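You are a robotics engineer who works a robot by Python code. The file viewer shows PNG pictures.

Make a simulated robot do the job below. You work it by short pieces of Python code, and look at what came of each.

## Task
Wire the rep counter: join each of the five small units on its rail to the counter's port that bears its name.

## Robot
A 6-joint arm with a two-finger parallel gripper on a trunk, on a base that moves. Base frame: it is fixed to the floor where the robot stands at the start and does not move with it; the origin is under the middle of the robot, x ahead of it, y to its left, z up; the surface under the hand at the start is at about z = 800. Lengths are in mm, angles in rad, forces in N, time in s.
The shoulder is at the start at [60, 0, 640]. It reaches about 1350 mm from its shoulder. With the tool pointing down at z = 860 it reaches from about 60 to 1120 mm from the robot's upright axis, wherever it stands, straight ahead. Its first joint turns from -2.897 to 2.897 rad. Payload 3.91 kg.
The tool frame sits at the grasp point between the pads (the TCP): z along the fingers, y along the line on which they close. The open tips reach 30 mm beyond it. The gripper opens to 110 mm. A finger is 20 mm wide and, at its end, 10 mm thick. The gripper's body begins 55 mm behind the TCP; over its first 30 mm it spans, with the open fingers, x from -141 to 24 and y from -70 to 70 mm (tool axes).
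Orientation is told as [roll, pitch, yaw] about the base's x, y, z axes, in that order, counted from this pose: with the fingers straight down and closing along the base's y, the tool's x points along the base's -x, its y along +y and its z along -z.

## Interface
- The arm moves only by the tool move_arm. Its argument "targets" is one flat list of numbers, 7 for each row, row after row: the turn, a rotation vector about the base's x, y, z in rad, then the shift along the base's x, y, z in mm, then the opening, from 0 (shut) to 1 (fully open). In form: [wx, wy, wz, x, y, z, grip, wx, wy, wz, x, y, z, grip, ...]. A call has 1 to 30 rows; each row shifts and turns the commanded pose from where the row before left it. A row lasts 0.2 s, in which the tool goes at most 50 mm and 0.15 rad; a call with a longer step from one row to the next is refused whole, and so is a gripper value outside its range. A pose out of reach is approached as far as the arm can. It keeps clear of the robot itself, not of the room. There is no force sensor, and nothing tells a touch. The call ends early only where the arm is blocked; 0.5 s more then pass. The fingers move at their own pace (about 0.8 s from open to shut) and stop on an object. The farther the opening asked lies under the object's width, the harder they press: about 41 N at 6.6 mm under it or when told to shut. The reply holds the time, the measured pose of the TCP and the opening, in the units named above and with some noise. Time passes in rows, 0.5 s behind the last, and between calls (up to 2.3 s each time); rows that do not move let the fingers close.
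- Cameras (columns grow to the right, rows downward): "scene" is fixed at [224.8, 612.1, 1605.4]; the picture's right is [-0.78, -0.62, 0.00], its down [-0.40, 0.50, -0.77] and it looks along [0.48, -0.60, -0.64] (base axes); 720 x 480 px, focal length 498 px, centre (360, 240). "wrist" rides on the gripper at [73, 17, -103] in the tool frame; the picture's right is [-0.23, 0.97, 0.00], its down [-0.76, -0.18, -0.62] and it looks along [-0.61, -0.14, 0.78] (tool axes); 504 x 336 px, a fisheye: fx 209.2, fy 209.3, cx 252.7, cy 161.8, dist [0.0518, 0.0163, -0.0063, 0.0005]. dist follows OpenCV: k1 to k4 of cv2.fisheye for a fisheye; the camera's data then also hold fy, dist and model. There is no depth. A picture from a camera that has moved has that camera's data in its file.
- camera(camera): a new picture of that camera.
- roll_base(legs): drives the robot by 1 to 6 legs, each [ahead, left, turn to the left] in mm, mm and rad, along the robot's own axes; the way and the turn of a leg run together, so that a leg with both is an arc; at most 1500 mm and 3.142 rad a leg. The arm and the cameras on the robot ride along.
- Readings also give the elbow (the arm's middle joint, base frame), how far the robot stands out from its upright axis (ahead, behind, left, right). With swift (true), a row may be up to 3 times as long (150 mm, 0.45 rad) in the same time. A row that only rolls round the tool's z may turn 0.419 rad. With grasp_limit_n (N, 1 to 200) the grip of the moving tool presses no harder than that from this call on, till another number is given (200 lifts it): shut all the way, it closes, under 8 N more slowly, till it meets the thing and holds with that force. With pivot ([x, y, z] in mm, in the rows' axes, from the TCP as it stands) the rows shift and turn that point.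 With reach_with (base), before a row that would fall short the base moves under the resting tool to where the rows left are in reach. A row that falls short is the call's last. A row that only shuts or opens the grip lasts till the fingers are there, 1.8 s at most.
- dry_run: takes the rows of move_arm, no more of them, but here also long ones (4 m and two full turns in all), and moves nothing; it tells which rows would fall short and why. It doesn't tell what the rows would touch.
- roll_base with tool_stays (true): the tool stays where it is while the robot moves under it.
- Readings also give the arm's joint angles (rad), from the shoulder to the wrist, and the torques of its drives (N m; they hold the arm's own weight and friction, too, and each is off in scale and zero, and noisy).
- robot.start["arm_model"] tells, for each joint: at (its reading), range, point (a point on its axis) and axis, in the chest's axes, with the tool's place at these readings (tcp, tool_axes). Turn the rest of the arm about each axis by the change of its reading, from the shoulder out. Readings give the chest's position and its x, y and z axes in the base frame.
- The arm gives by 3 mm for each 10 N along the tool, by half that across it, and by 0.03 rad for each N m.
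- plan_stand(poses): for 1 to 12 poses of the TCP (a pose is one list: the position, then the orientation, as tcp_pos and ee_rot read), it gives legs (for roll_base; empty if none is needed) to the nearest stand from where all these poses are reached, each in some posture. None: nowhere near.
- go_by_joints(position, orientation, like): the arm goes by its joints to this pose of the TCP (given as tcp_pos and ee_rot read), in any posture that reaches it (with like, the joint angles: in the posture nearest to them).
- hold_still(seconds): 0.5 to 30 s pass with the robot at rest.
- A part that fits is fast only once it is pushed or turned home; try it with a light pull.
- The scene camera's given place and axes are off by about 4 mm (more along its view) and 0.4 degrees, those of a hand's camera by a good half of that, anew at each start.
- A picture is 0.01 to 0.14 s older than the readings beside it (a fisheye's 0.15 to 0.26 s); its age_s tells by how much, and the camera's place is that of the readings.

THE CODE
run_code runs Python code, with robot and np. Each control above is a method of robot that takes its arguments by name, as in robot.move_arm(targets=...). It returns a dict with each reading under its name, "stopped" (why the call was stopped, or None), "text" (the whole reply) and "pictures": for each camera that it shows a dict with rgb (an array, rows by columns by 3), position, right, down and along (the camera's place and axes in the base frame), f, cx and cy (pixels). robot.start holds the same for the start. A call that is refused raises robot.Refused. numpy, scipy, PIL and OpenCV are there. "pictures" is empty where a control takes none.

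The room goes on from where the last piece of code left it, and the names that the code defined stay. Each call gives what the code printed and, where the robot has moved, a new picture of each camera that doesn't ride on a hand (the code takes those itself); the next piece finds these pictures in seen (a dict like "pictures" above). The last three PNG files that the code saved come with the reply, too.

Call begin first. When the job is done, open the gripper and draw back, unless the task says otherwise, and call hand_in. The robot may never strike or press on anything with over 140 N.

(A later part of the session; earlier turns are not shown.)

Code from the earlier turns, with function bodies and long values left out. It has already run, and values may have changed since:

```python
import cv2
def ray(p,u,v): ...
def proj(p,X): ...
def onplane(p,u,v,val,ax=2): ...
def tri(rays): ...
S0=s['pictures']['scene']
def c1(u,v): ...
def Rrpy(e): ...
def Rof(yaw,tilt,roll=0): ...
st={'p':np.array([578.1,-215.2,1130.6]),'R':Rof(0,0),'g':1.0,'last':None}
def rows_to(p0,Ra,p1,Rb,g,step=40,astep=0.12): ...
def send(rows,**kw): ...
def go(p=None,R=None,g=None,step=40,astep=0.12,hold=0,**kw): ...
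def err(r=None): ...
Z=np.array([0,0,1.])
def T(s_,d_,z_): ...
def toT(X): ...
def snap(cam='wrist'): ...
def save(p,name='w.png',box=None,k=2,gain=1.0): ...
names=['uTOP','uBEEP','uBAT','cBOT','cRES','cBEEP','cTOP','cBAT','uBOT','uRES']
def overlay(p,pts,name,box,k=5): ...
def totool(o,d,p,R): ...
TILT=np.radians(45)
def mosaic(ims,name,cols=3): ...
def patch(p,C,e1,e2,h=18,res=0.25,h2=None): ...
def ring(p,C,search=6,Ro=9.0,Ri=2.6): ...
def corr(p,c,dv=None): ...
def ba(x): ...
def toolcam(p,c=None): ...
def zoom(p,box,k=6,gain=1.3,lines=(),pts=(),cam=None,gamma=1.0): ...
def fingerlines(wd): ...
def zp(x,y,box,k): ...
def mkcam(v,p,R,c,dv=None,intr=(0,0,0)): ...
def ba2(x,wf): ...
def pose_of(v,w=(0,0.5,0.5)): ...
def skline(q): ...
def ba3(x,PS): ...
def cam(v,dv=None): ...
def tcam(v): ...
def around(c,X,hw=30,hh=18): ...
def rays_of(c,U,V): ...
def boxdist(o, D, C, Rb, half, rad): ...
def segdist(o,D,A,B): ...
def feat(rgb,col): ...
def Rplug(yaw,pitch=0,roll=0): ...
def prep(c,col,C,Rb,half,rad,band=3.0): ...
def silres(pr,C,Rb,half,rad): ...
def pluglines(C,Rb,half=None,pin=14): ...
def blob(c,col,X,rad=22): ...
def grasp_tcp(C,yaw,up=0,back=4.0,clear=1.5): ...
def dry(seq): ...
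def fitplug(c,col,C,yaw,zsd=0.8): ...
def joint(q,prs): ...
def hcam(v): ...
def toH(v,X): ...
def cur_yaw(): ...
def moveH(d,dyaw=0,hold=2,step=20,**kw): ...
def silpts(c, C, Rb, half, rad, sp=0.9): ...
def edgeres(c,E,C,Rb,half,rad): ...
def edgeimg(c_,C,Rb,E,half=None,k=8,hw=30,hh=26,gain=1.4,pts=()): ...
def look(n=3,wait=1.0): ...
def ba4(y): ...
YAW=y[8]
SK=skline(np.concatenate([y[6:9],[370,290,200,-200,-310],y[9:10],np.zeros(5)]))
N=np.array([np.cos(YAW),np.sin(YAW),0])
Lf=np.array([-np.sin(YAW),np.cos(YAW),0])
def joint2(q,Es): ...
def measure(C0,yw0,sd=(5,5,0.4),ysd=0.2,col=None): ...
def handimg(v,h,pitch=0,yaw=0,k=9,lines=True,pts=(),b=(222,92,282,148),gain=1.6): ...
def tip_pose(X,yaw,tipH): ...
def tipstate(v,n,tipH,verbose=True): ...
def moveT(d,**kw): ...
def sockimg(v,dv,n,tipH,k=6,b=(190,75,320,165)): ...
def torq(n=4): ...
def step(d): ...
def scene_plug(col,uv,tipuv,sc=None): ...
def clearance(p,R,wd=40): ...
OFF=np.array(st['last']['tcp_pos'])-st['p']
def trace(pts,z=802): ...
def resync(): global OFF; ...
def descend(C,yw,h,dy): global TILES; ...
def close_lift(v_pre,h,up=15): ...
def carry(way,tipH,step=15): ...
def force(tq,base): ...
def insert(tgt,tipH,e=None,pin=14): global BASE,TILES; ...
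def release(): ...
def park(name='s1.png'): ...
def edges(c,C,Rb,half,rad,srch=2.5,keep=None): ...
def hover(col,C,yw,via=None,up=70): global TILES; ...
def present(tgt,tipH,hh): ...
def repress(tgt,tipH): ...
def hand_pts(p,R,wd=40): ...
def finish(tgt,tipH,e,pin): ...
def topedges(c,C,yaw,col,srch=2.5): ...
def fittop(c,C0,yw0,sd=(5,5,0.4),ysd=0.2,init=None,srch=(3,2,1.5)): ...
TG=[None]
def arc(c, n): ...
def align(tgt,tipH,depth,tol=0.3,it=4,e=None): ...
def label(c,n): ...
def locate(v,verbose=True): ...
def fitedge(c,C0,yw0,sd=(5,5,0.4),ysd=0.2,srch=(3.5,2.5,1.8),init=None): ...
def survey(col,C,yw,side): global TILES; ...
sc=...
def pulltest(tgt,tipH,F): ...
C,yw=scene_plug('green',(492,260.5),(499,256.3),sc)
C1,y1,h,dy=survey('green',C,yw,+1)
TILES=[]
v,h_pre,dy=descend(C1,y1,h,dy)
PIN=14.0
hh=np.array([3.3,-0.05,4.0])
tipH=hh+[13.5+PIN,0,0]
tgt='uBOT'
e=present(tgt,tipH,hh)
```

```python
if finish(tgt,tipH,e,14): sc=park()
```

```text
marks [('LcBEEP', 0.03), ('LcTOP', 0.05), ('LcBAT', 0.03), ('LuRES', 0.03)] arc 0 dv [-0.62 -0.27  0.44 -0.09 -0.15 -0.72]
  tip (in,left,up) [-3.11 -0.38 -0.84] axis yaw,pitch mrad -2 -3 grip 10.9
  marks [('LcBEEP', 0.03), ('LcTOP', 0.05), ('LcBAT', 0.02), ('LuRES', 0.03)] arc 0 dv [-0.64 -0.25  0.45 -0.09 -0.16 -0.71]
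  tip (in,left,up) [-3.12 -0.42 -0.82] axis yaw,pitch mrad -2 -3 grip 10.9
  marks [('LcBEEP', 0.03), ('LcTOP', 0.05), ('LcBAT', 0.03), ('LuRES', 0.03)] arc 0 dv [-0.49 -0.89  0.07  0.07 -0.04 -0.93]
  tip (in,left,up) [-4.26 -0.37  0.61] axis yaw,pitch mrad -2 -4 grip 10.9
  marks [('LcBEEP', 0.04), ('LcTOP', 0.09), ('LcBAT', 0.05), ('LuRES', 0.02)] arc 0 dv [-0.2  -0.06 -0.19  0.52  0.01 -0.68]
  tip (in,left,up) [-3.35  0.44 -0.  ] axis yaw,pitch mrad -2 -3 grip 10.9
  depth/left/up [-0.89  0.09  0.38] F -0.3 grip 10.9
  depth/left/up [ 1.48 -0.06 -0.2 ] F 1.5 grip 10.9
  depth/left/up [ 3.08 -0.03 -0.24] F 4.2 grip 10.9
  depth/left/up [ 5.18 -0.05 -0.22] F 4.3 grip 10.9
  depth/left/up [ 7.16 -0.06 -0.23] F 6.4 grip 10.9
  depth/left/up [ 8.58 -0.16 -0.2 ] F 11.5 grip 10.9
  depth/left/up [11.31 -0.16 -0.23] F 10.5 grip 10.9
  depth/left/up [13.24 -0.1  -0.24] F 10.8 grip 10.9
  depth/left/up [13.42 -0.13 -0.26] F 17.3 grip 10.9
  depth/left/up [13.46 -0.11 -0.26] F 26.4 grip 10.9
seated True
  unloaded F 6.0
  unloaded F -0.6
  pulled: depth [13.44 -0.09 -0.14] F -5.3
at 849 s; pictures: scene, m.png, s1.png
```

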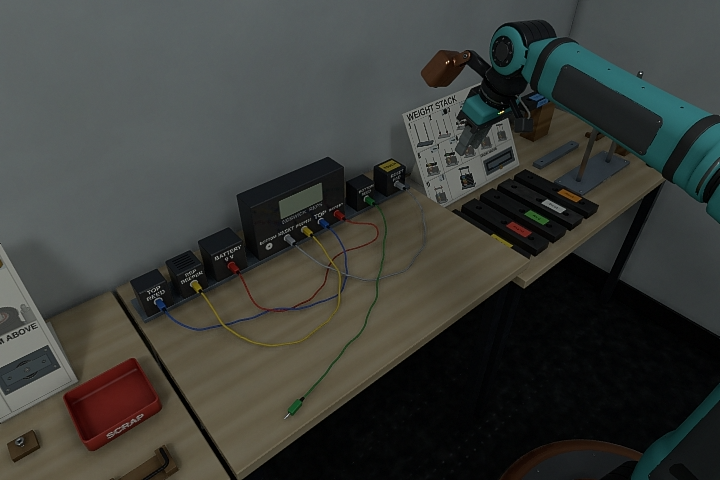

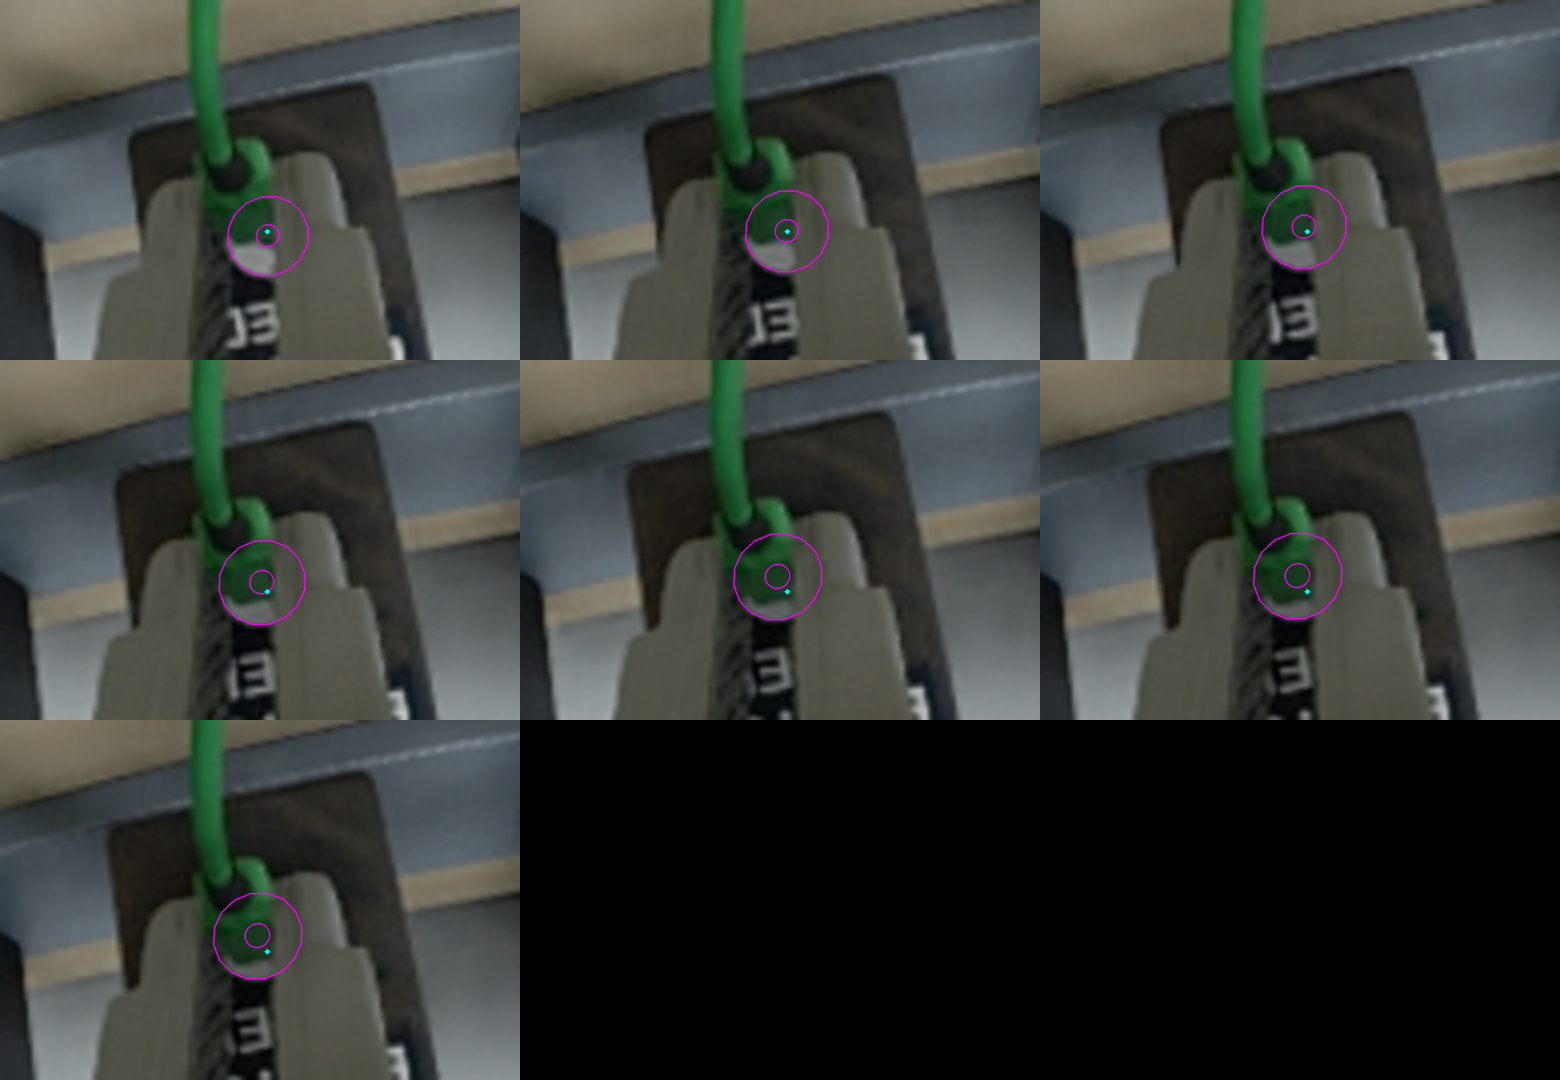

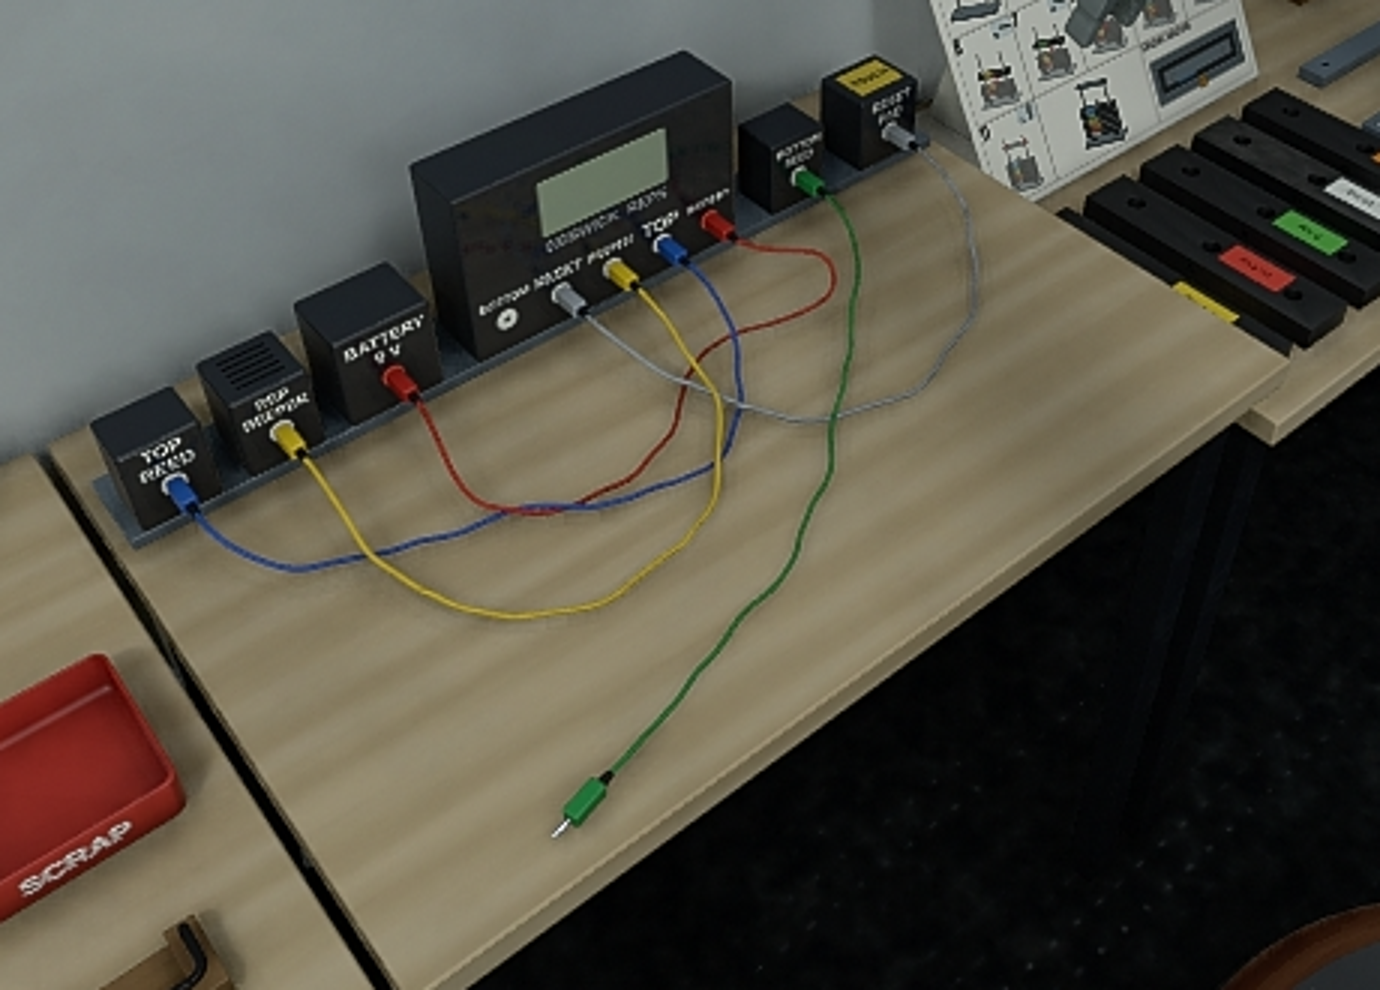

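```python
TG[0]=None
C,yw=scene_plug('green',(295,407),(284.5,418.5),sc)
go(T(100,330,1020),Rof(YAW+0.6,TILT))
C1,y1,h,dy=survey('green',C,yw,-1)
```

```text
green [617.33 297.94 805.  ] [280.22 364.42 805.  ] yaw 104.5635484565447
every row is in reach
plug [616.88 298.1  805.17] inH [  4.15   1.63 -64.07] dyaw -0.2 res 0.82 apex z 869.2
[280.29 364.9  805.17] 104.3744785654949
plug [618.8  298.74 805.23] inH [  4.93   0.8  -65.59] dyaw 43.5 res 0.43 apex z 870.8
102.84043194430252
plug [617.19 297.53 804.84] inH [  4.02   2.21 -38.93] dyaw -0.0 res 0.77 apex z 843.8
103.57612866670046
at 863 s; pictures: scene, w.png, m.png
```

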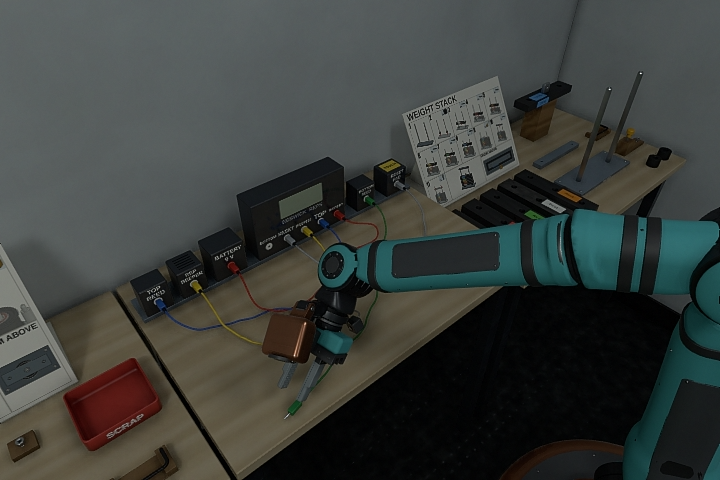

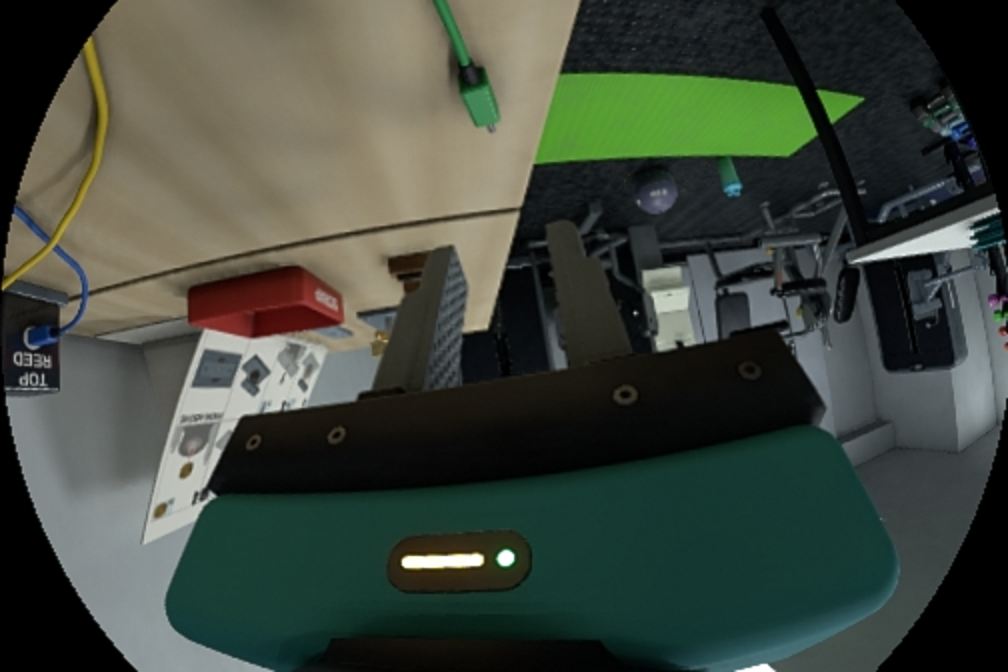

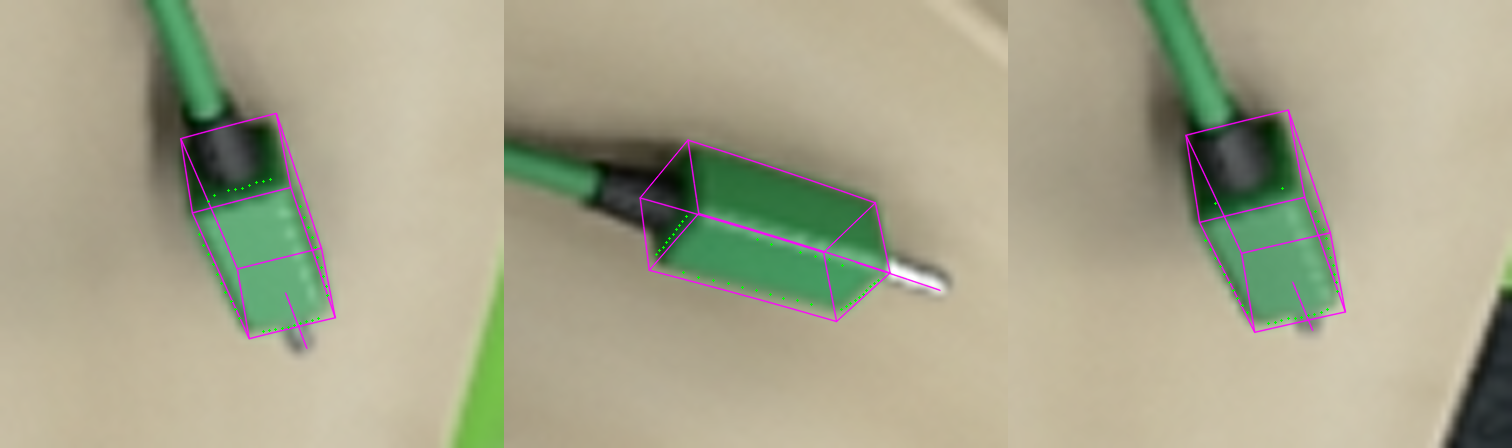

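```python
C1=C1+Rplug(y1)[:,0]*0.8
TILES=[]; v,h_pre,dy=descend(C1,y1,h,dy); mosaic(TILES,'m.png',3)
v_cl,v_up=close_lift(v,h_pre,up=30)
```

```text
plug [616.44 298.61 804.44] inH [ 5.   -0.87 -2.08] dyaw 0.1 res 0.38 apex z 806.5
plug [617.17 298.54 804.36] inH [ 3.35 -0.66  3.76] dyaw 0.8 res 0.48 apex z 800.6
t 872 pos [618.1 283.9 859.1] err [-5.88  1.04  2.14] rot err(mrad) [ 1.6   0.06 -0.34] grip 10.3
at 872 s; pictures: scene, m.png, m2.png
```

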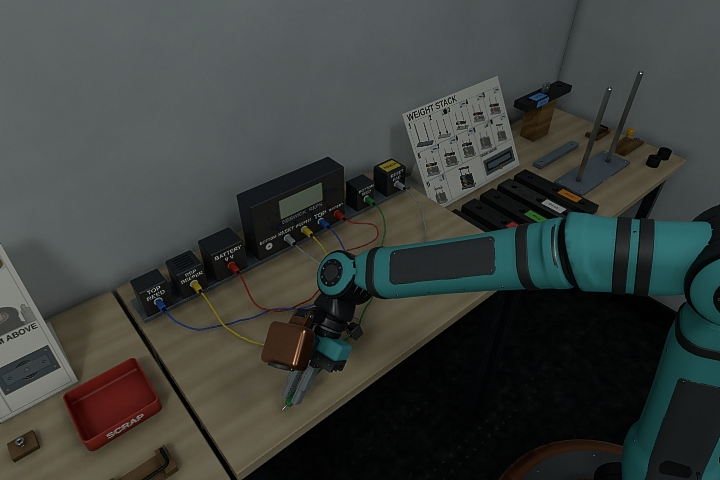

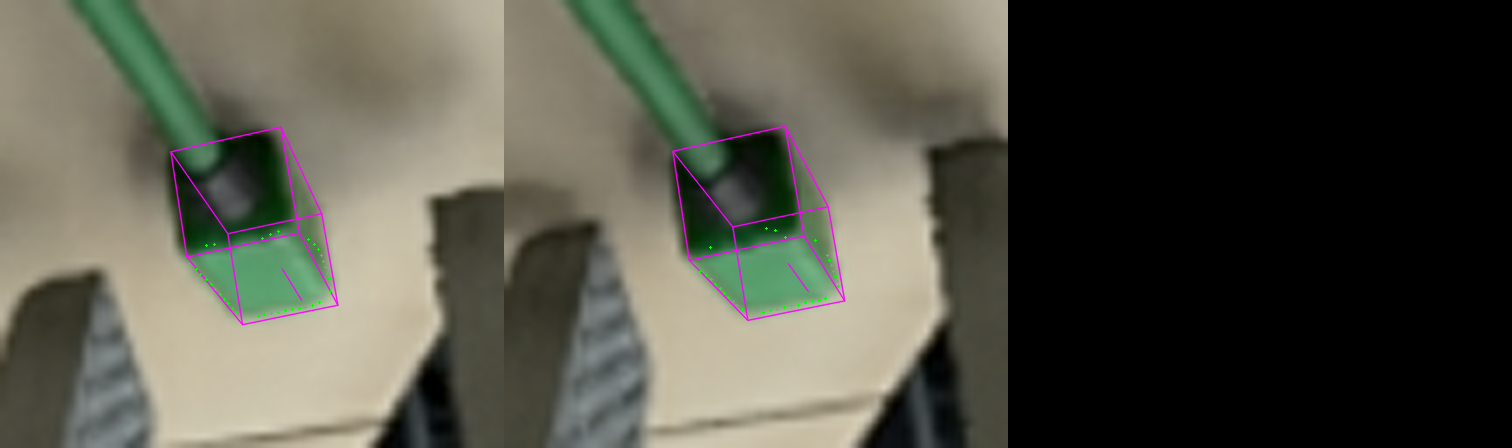

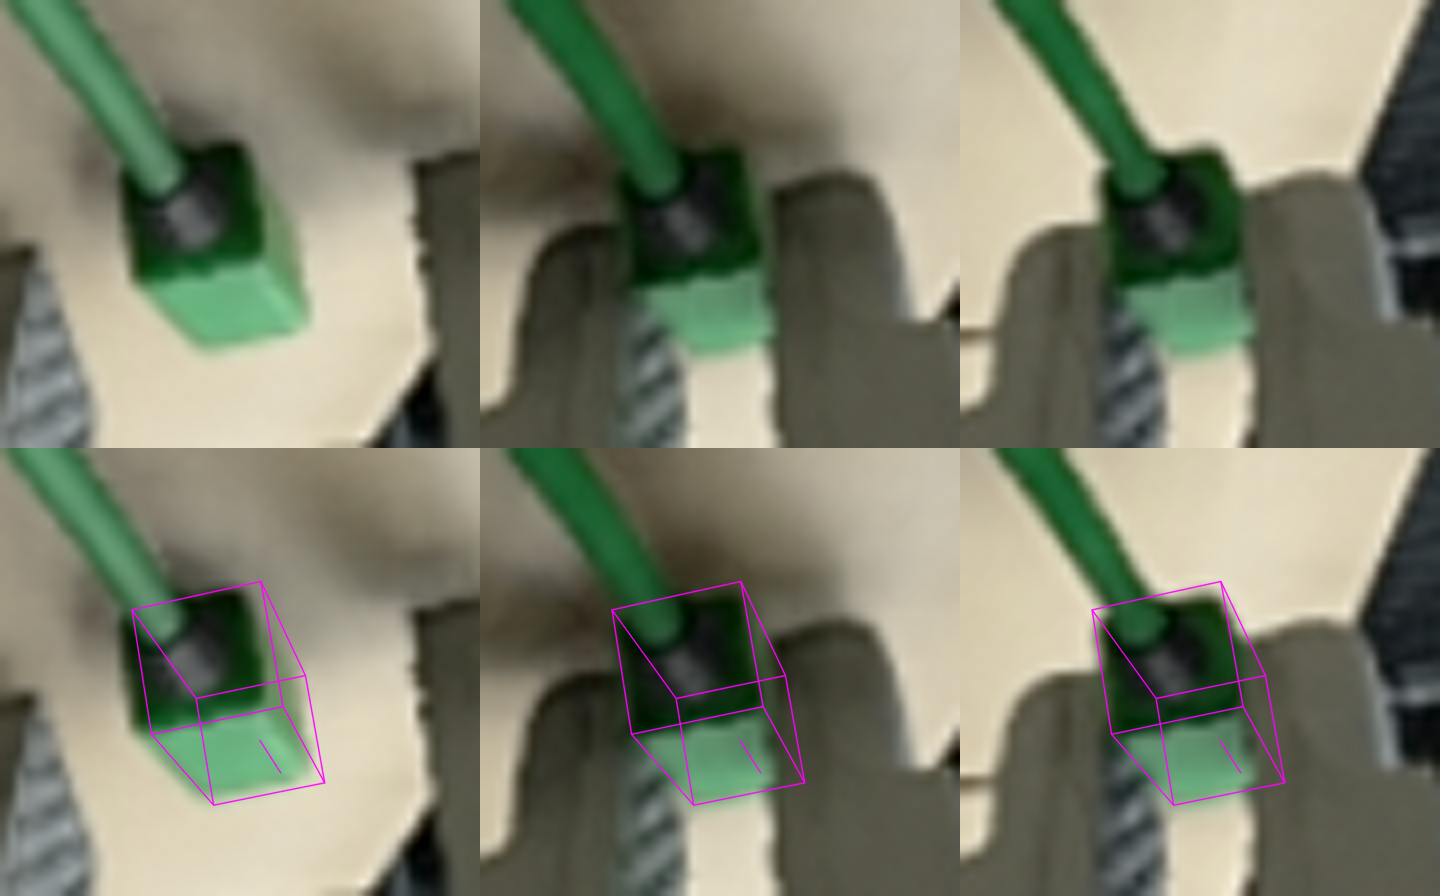

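```python
PIN=14.0; hh=np.array([3.3,-0.05,4.2]); tipH=hh+[13.5+PIN,0,0]; tgt='cBOT'
carry([(240,325,865,80),(185,265,895,50),(125,190,900,18),(100,100,875,0),(100,66,850,0)],tipH)
TG[0]=tgt; e=present(tgt,tipH,hh)
```

```text
t 883 pos [874.9  61.1 867. ] err [-6.42 -0.88  1.27] rot err(mrad) [-0.81 -0.45 -1.3 ] grip 10.3
  marks [('LuBEEP', 0.04), ('LuBAT', 0.03), ('LcBEEP', 0.02), ('LcTOP', 0.03), ('LcBAT', 0.03)] arc 0 dv [-0.01  0.3   0.61 -0.16 -0.28  1.22]
  tip (in,left,up) [-19.77   0.11  -0.44] axis yaw,pitch mrad 0 1 grip 10.3
at 883 s; pictures: scene, w.png, m.png
```

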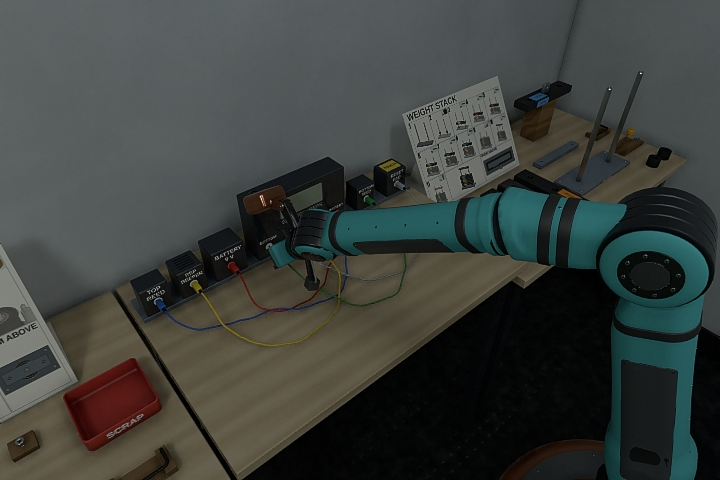

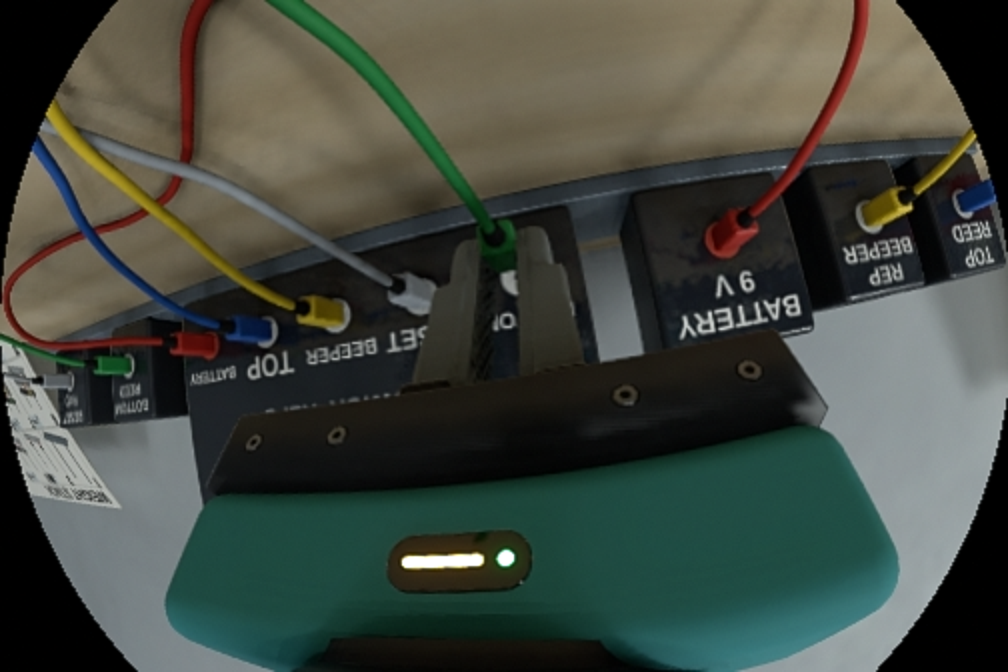

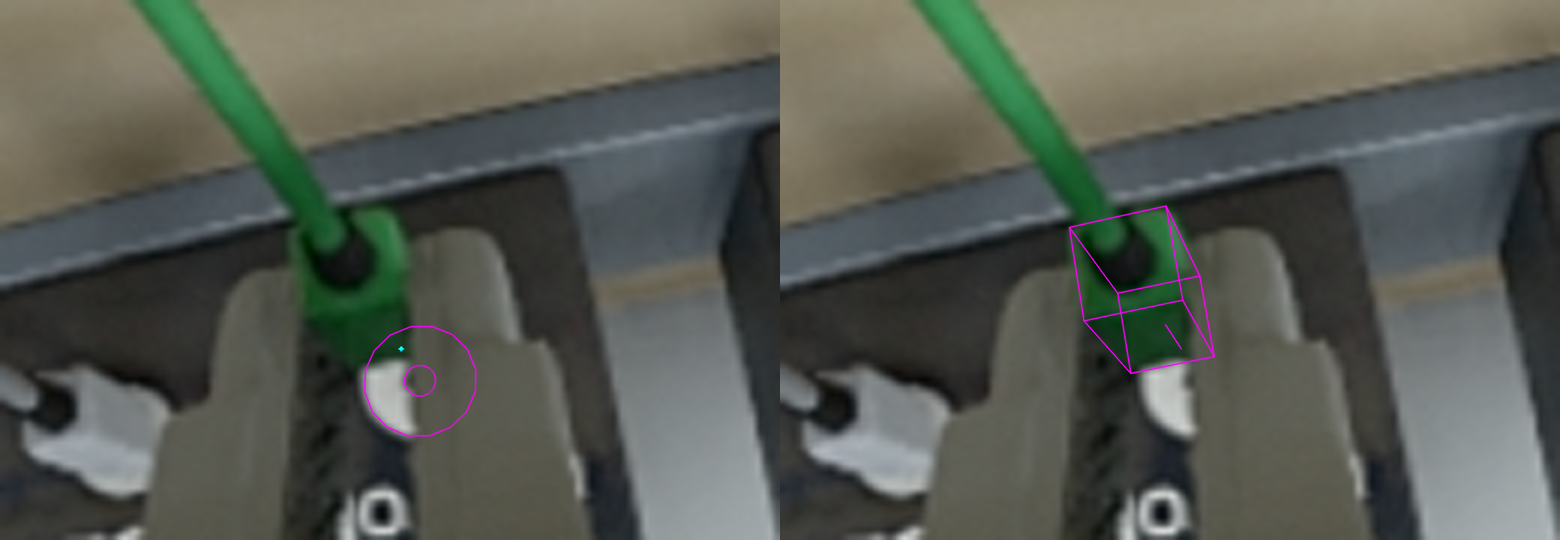

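```python
if finish(tgt,tipH,e,14): sc=park()
TG[0]=None
```

```text
marks [('LuBEEP', 0.03), ('LuBAT', 0.03), ('LcBEEP', 0.05), ('LcTOP', 0.01), ('LcBAT', 0.05)] arc 0 dv [-0.05  0.48  0.16  0.79 -0.23  0.27]
  tip (in,left,up) [-3.44 -0.01 -0.19] axis yaw,pitch mrad 0 2 grip 10.3
  depth/left/up [-0.9  -0.86 -0.61] F -0.8 grip 10.3
  depth/left/up [ 1.33 -0.26 -0.1 ] F -0.1 grip 10.3
  depth/left/up [ 3.3   0.01 -0.29] F 1.6 grip 10.3
  depth/left/up [ 4.91 -0.04 -0.29] F 2.3 grip 10.3
  depth/left/up [ 8.04 -0.04 -0.25] F 3.3 grip 10.3
  depth/left/up [ 8.92 -0.11 -0.27] F 6.2 grip 10.3
  depth/left/up [10.02 -0.05 -0.26] F 10.6 grip 10.3
  depth/left/up [14.13 -0.05 -0.24] F 6.9 grip 10.3
  depth/left/up [14.28 -0.05 -0.24] F 9.7 grip 10.3
  depth/left/up [14.29 -0.07 -0.34] F 19.7 grip 10.3
  depth/left/up [14.32 -0.06 -0.35] F 26.1 grip 10.3
seated True
  unloaded F 10.6
  unloaded F 1.6
  pulled: depth [14.29 -0.05 -0.21] F -1.3
at 932 s; pictures: scene, m.png, s1.png
```

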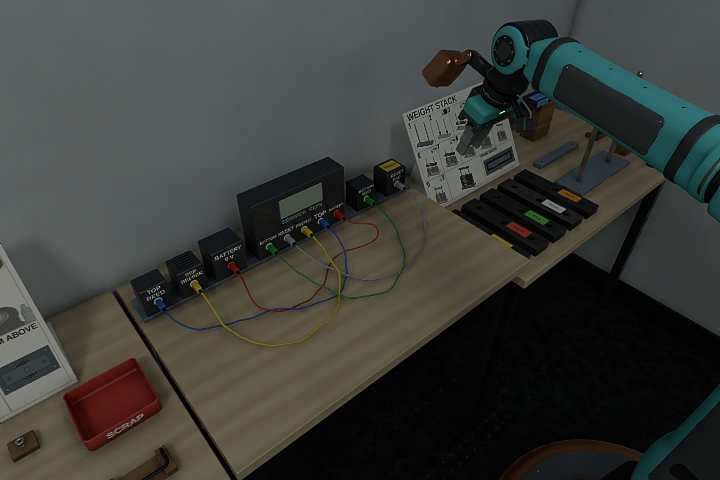

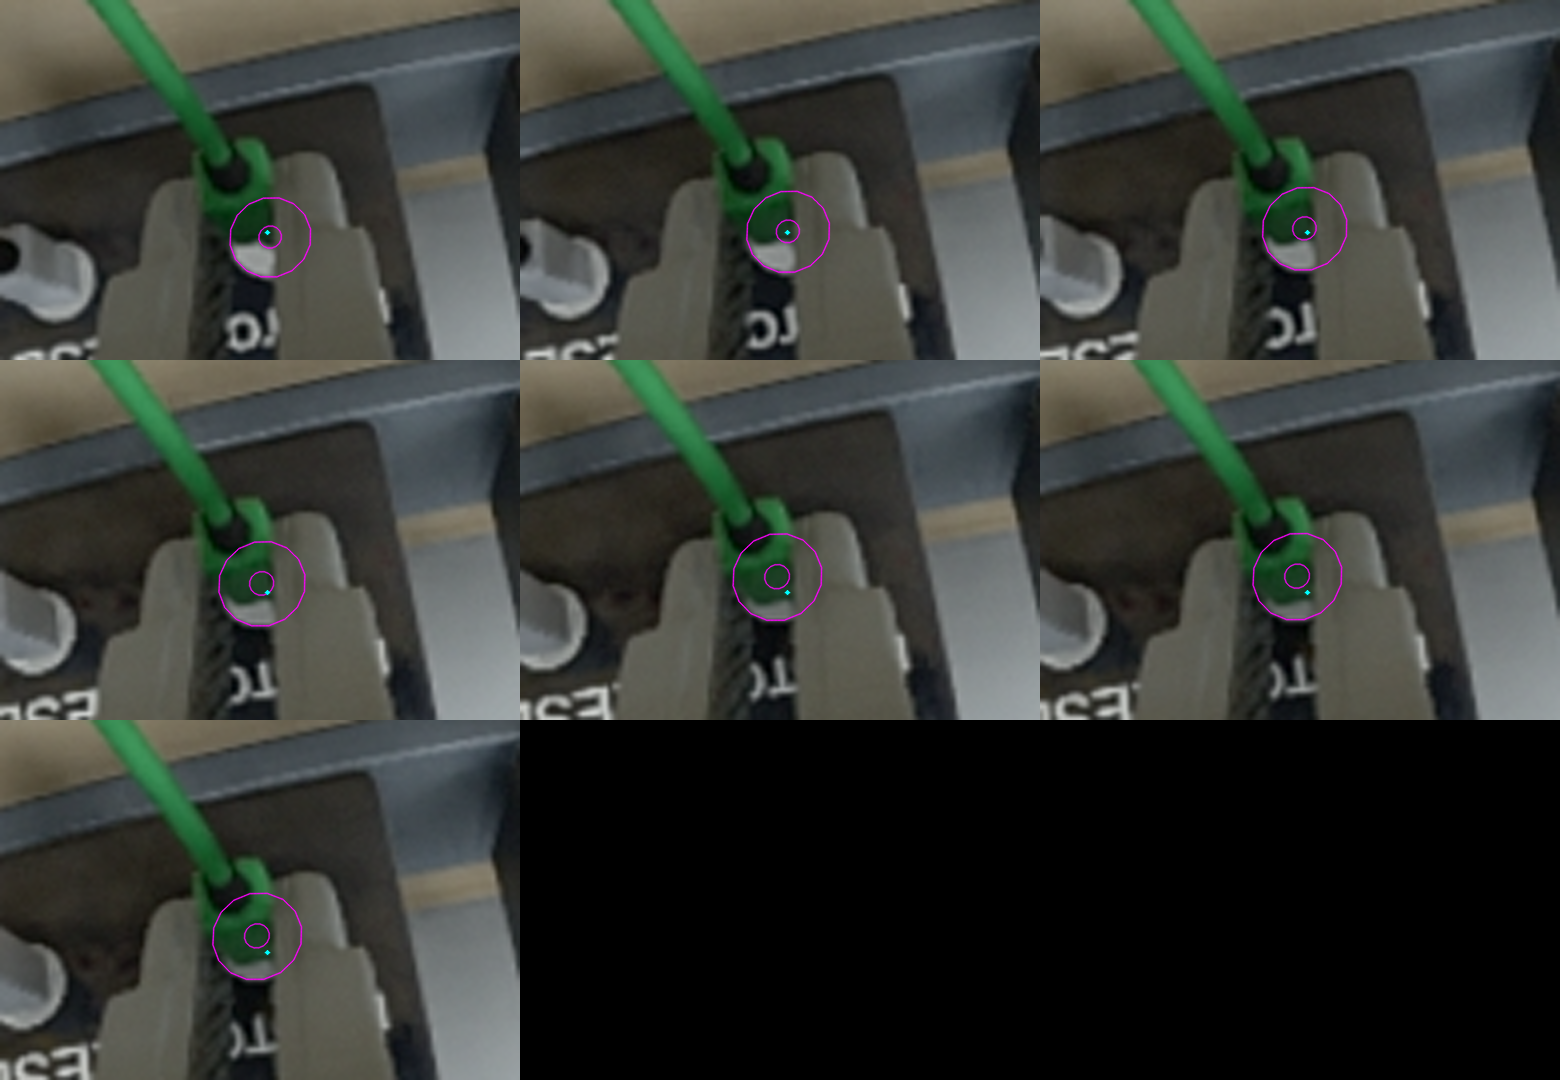

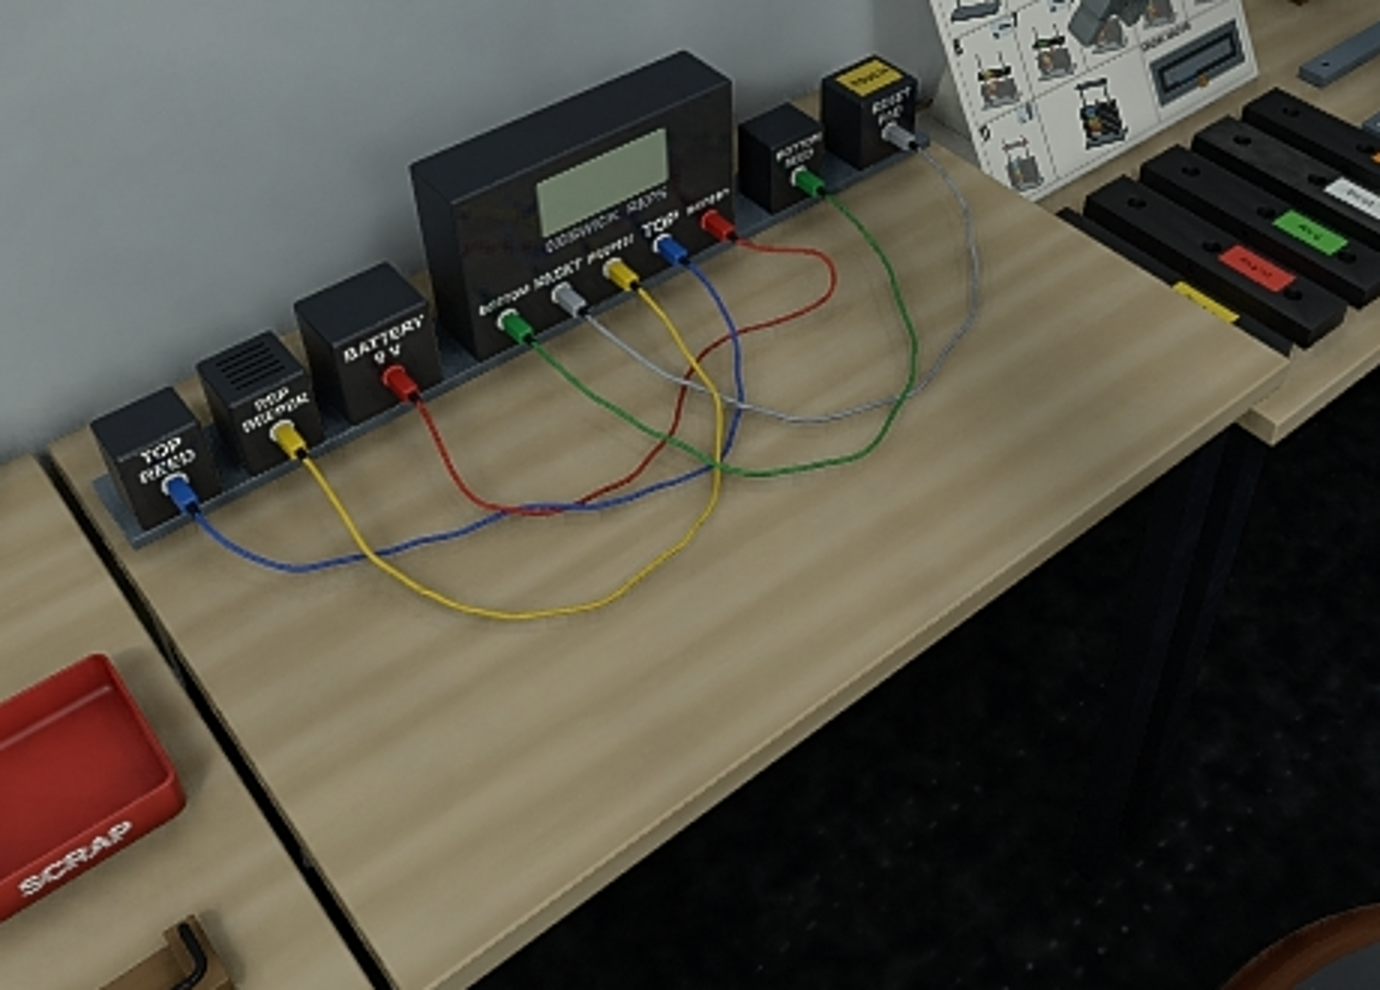

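```python
Ri=Rof(YAW-np.radians(88),np.radians(25)); order=names[::-1]
poses=[(T(toT(SK[n])[0]-10 if n!='uRES' else -295,95,900),Ri) for n in order]
print([clearance(p_,R_,0)[0] for p_,R_ in poses]); print(dry([(T(-200,200,1000),Ri)]+poses))
go(T(-200,200,1000),Ri,g=0.0); resync(); TILES=[]; INS=[]
for n,(p_,R_) in zip(order,poses):
    go(p_-OFF,R_,step=25); v=look(); c=cam(v); INS.append(v); Cs=SK[n]-N*14.3
    b=around(c,Cs,34,22); im=zoom(c,b,k=6,gain=1.4,gamma=.8,pts=[Cs+N*a*13.5+Z*5.5+Lf*b_*5.5 for a in(-1,1) for b_ in(-1,1)]); cv2.putText(im,n,(5,22),0,0.8,(255,255,255),2); TILES.append(im)
mosaic(TILES,'m.png',4)
```

```text
[np.float64(59.3), np.float64(35.1), np.float64(29.0), np.float64(29.0), np.float64(29.0), np.float64(29.0), np.float64(29.0), np.float64(39.9), np.float64(58.1), np.float64(58.1)]
every row is in reach
at 960 s; pictures: scene, m.png
```

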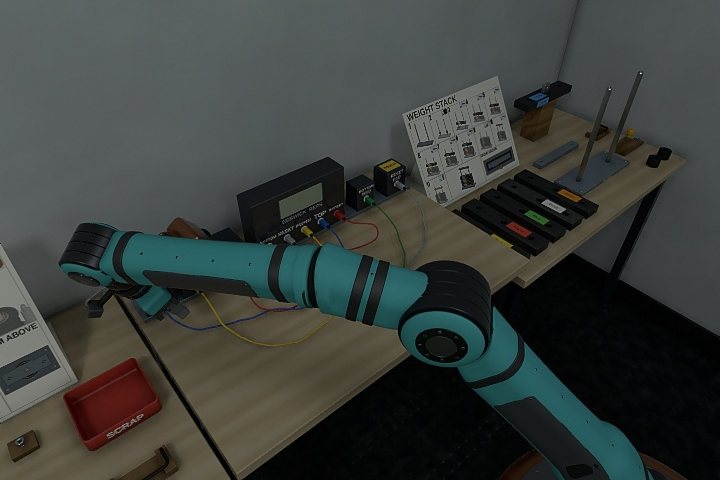

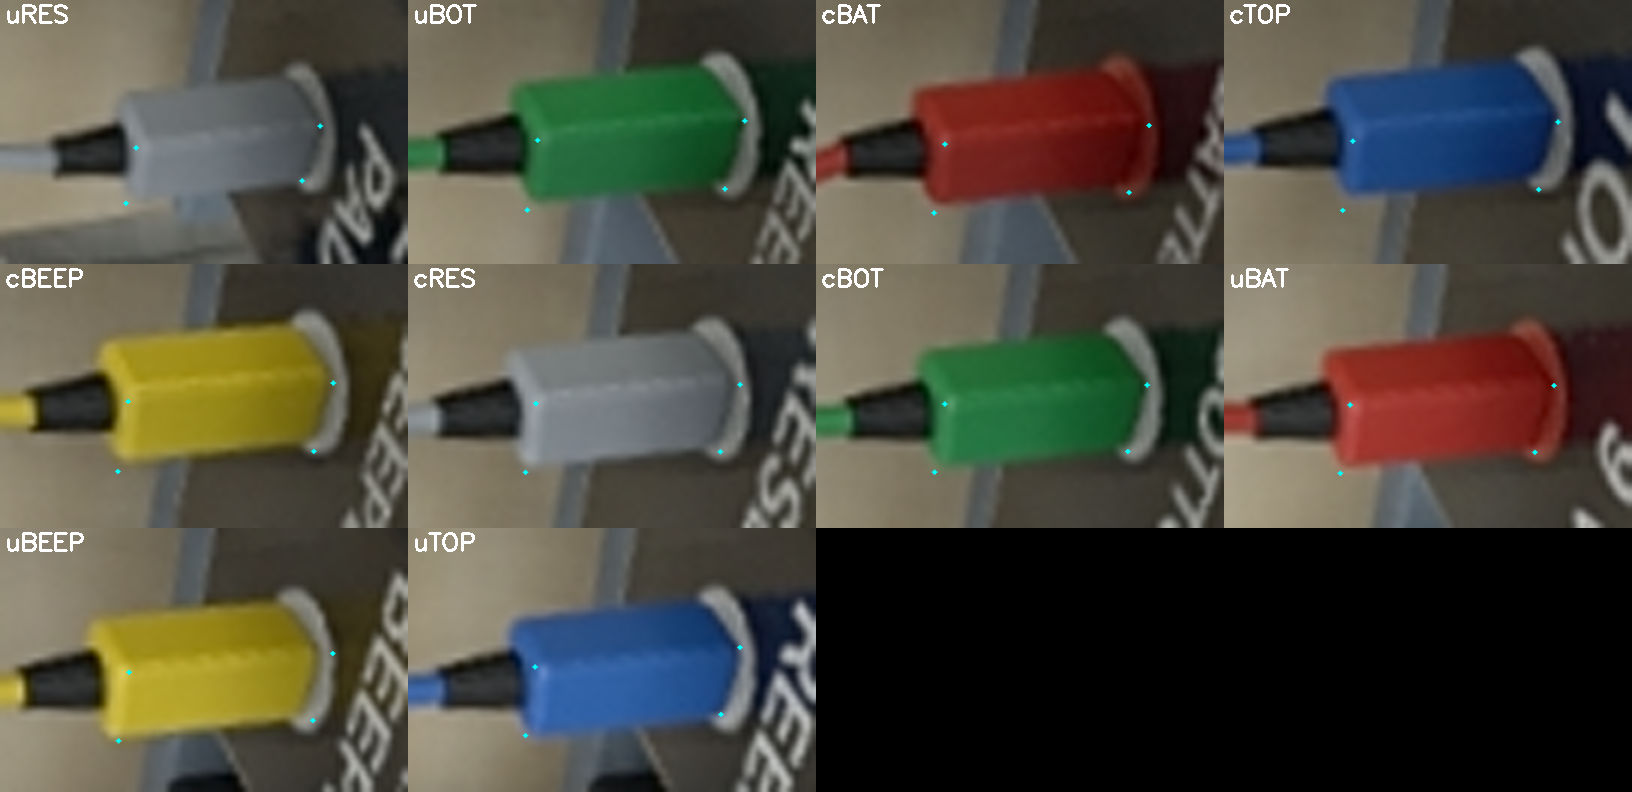

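```python
go(st['p']+Z*90-N*60,step=25); go(T(100,260,1060),Rof(YAW-0.4,np.radians(20)),g=1.0); go(np.array([578.1,-215.2,1130.6])-OFF,Rof(0,0),g=1.0)
r=robot.hold_still(seconds=5); print(r['tcp_pos'],r['grip_width'])
ims=[snap('scene') for i in range(3)]; a=np.mean([i['rgb'].astype(np.float32) for i in ims],0); b=S0['rgb'].astype(np.float32)
d=np.abs(cv2.GaussianBlur(a*b.mean()/a.mean()-b,(0,0),1)).max(-1)
mosaic([a*1.4,np.repeat(np.clip(d*6,0,255)[...,None],3,-1)],'m.png',2); save(a,'s1.png',box=(110,140,450,370),k=4,gain=1.5)
```

```text
[578.1, -213.4, 1127.6] 110.0
at 971 s; pictures: scene, m.png, s1.png
```

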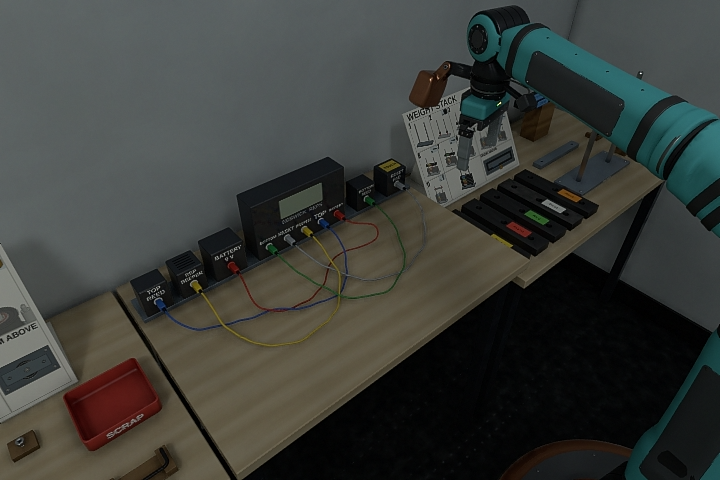

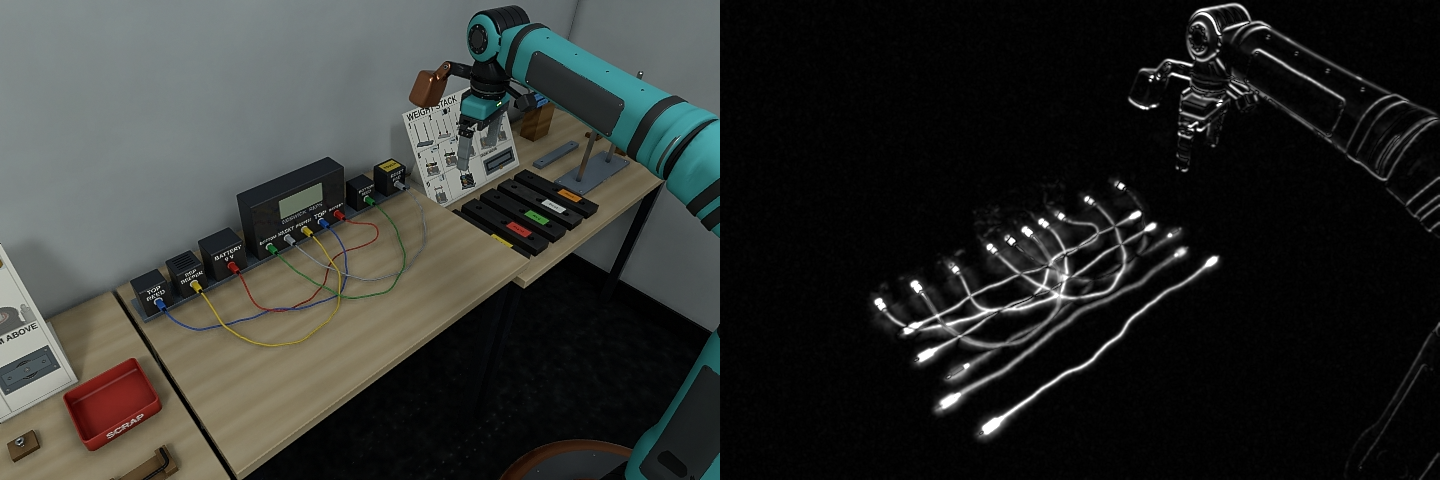

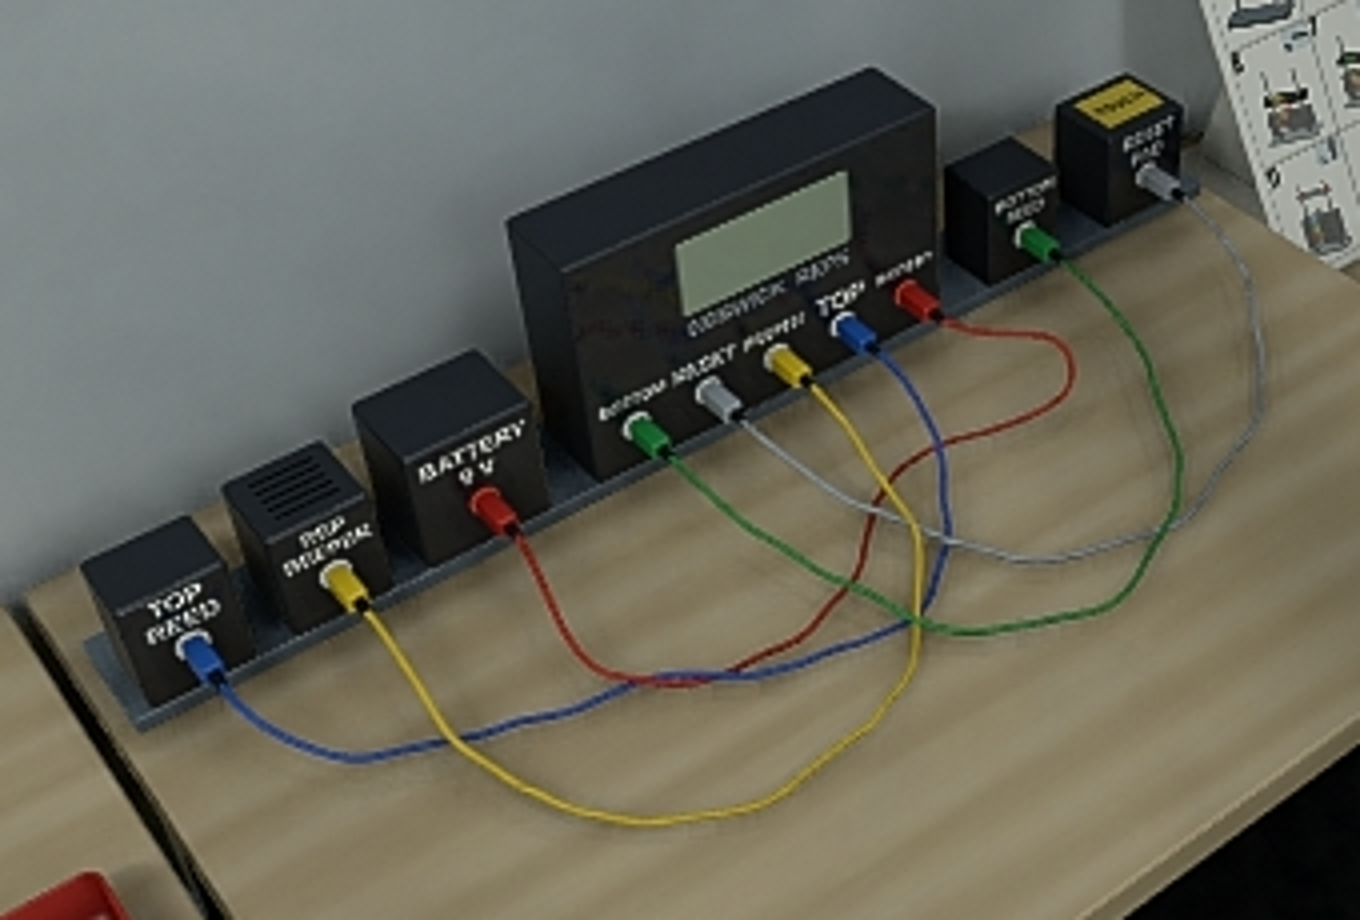

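Request:
hand_in()

```text
Handed in.
```

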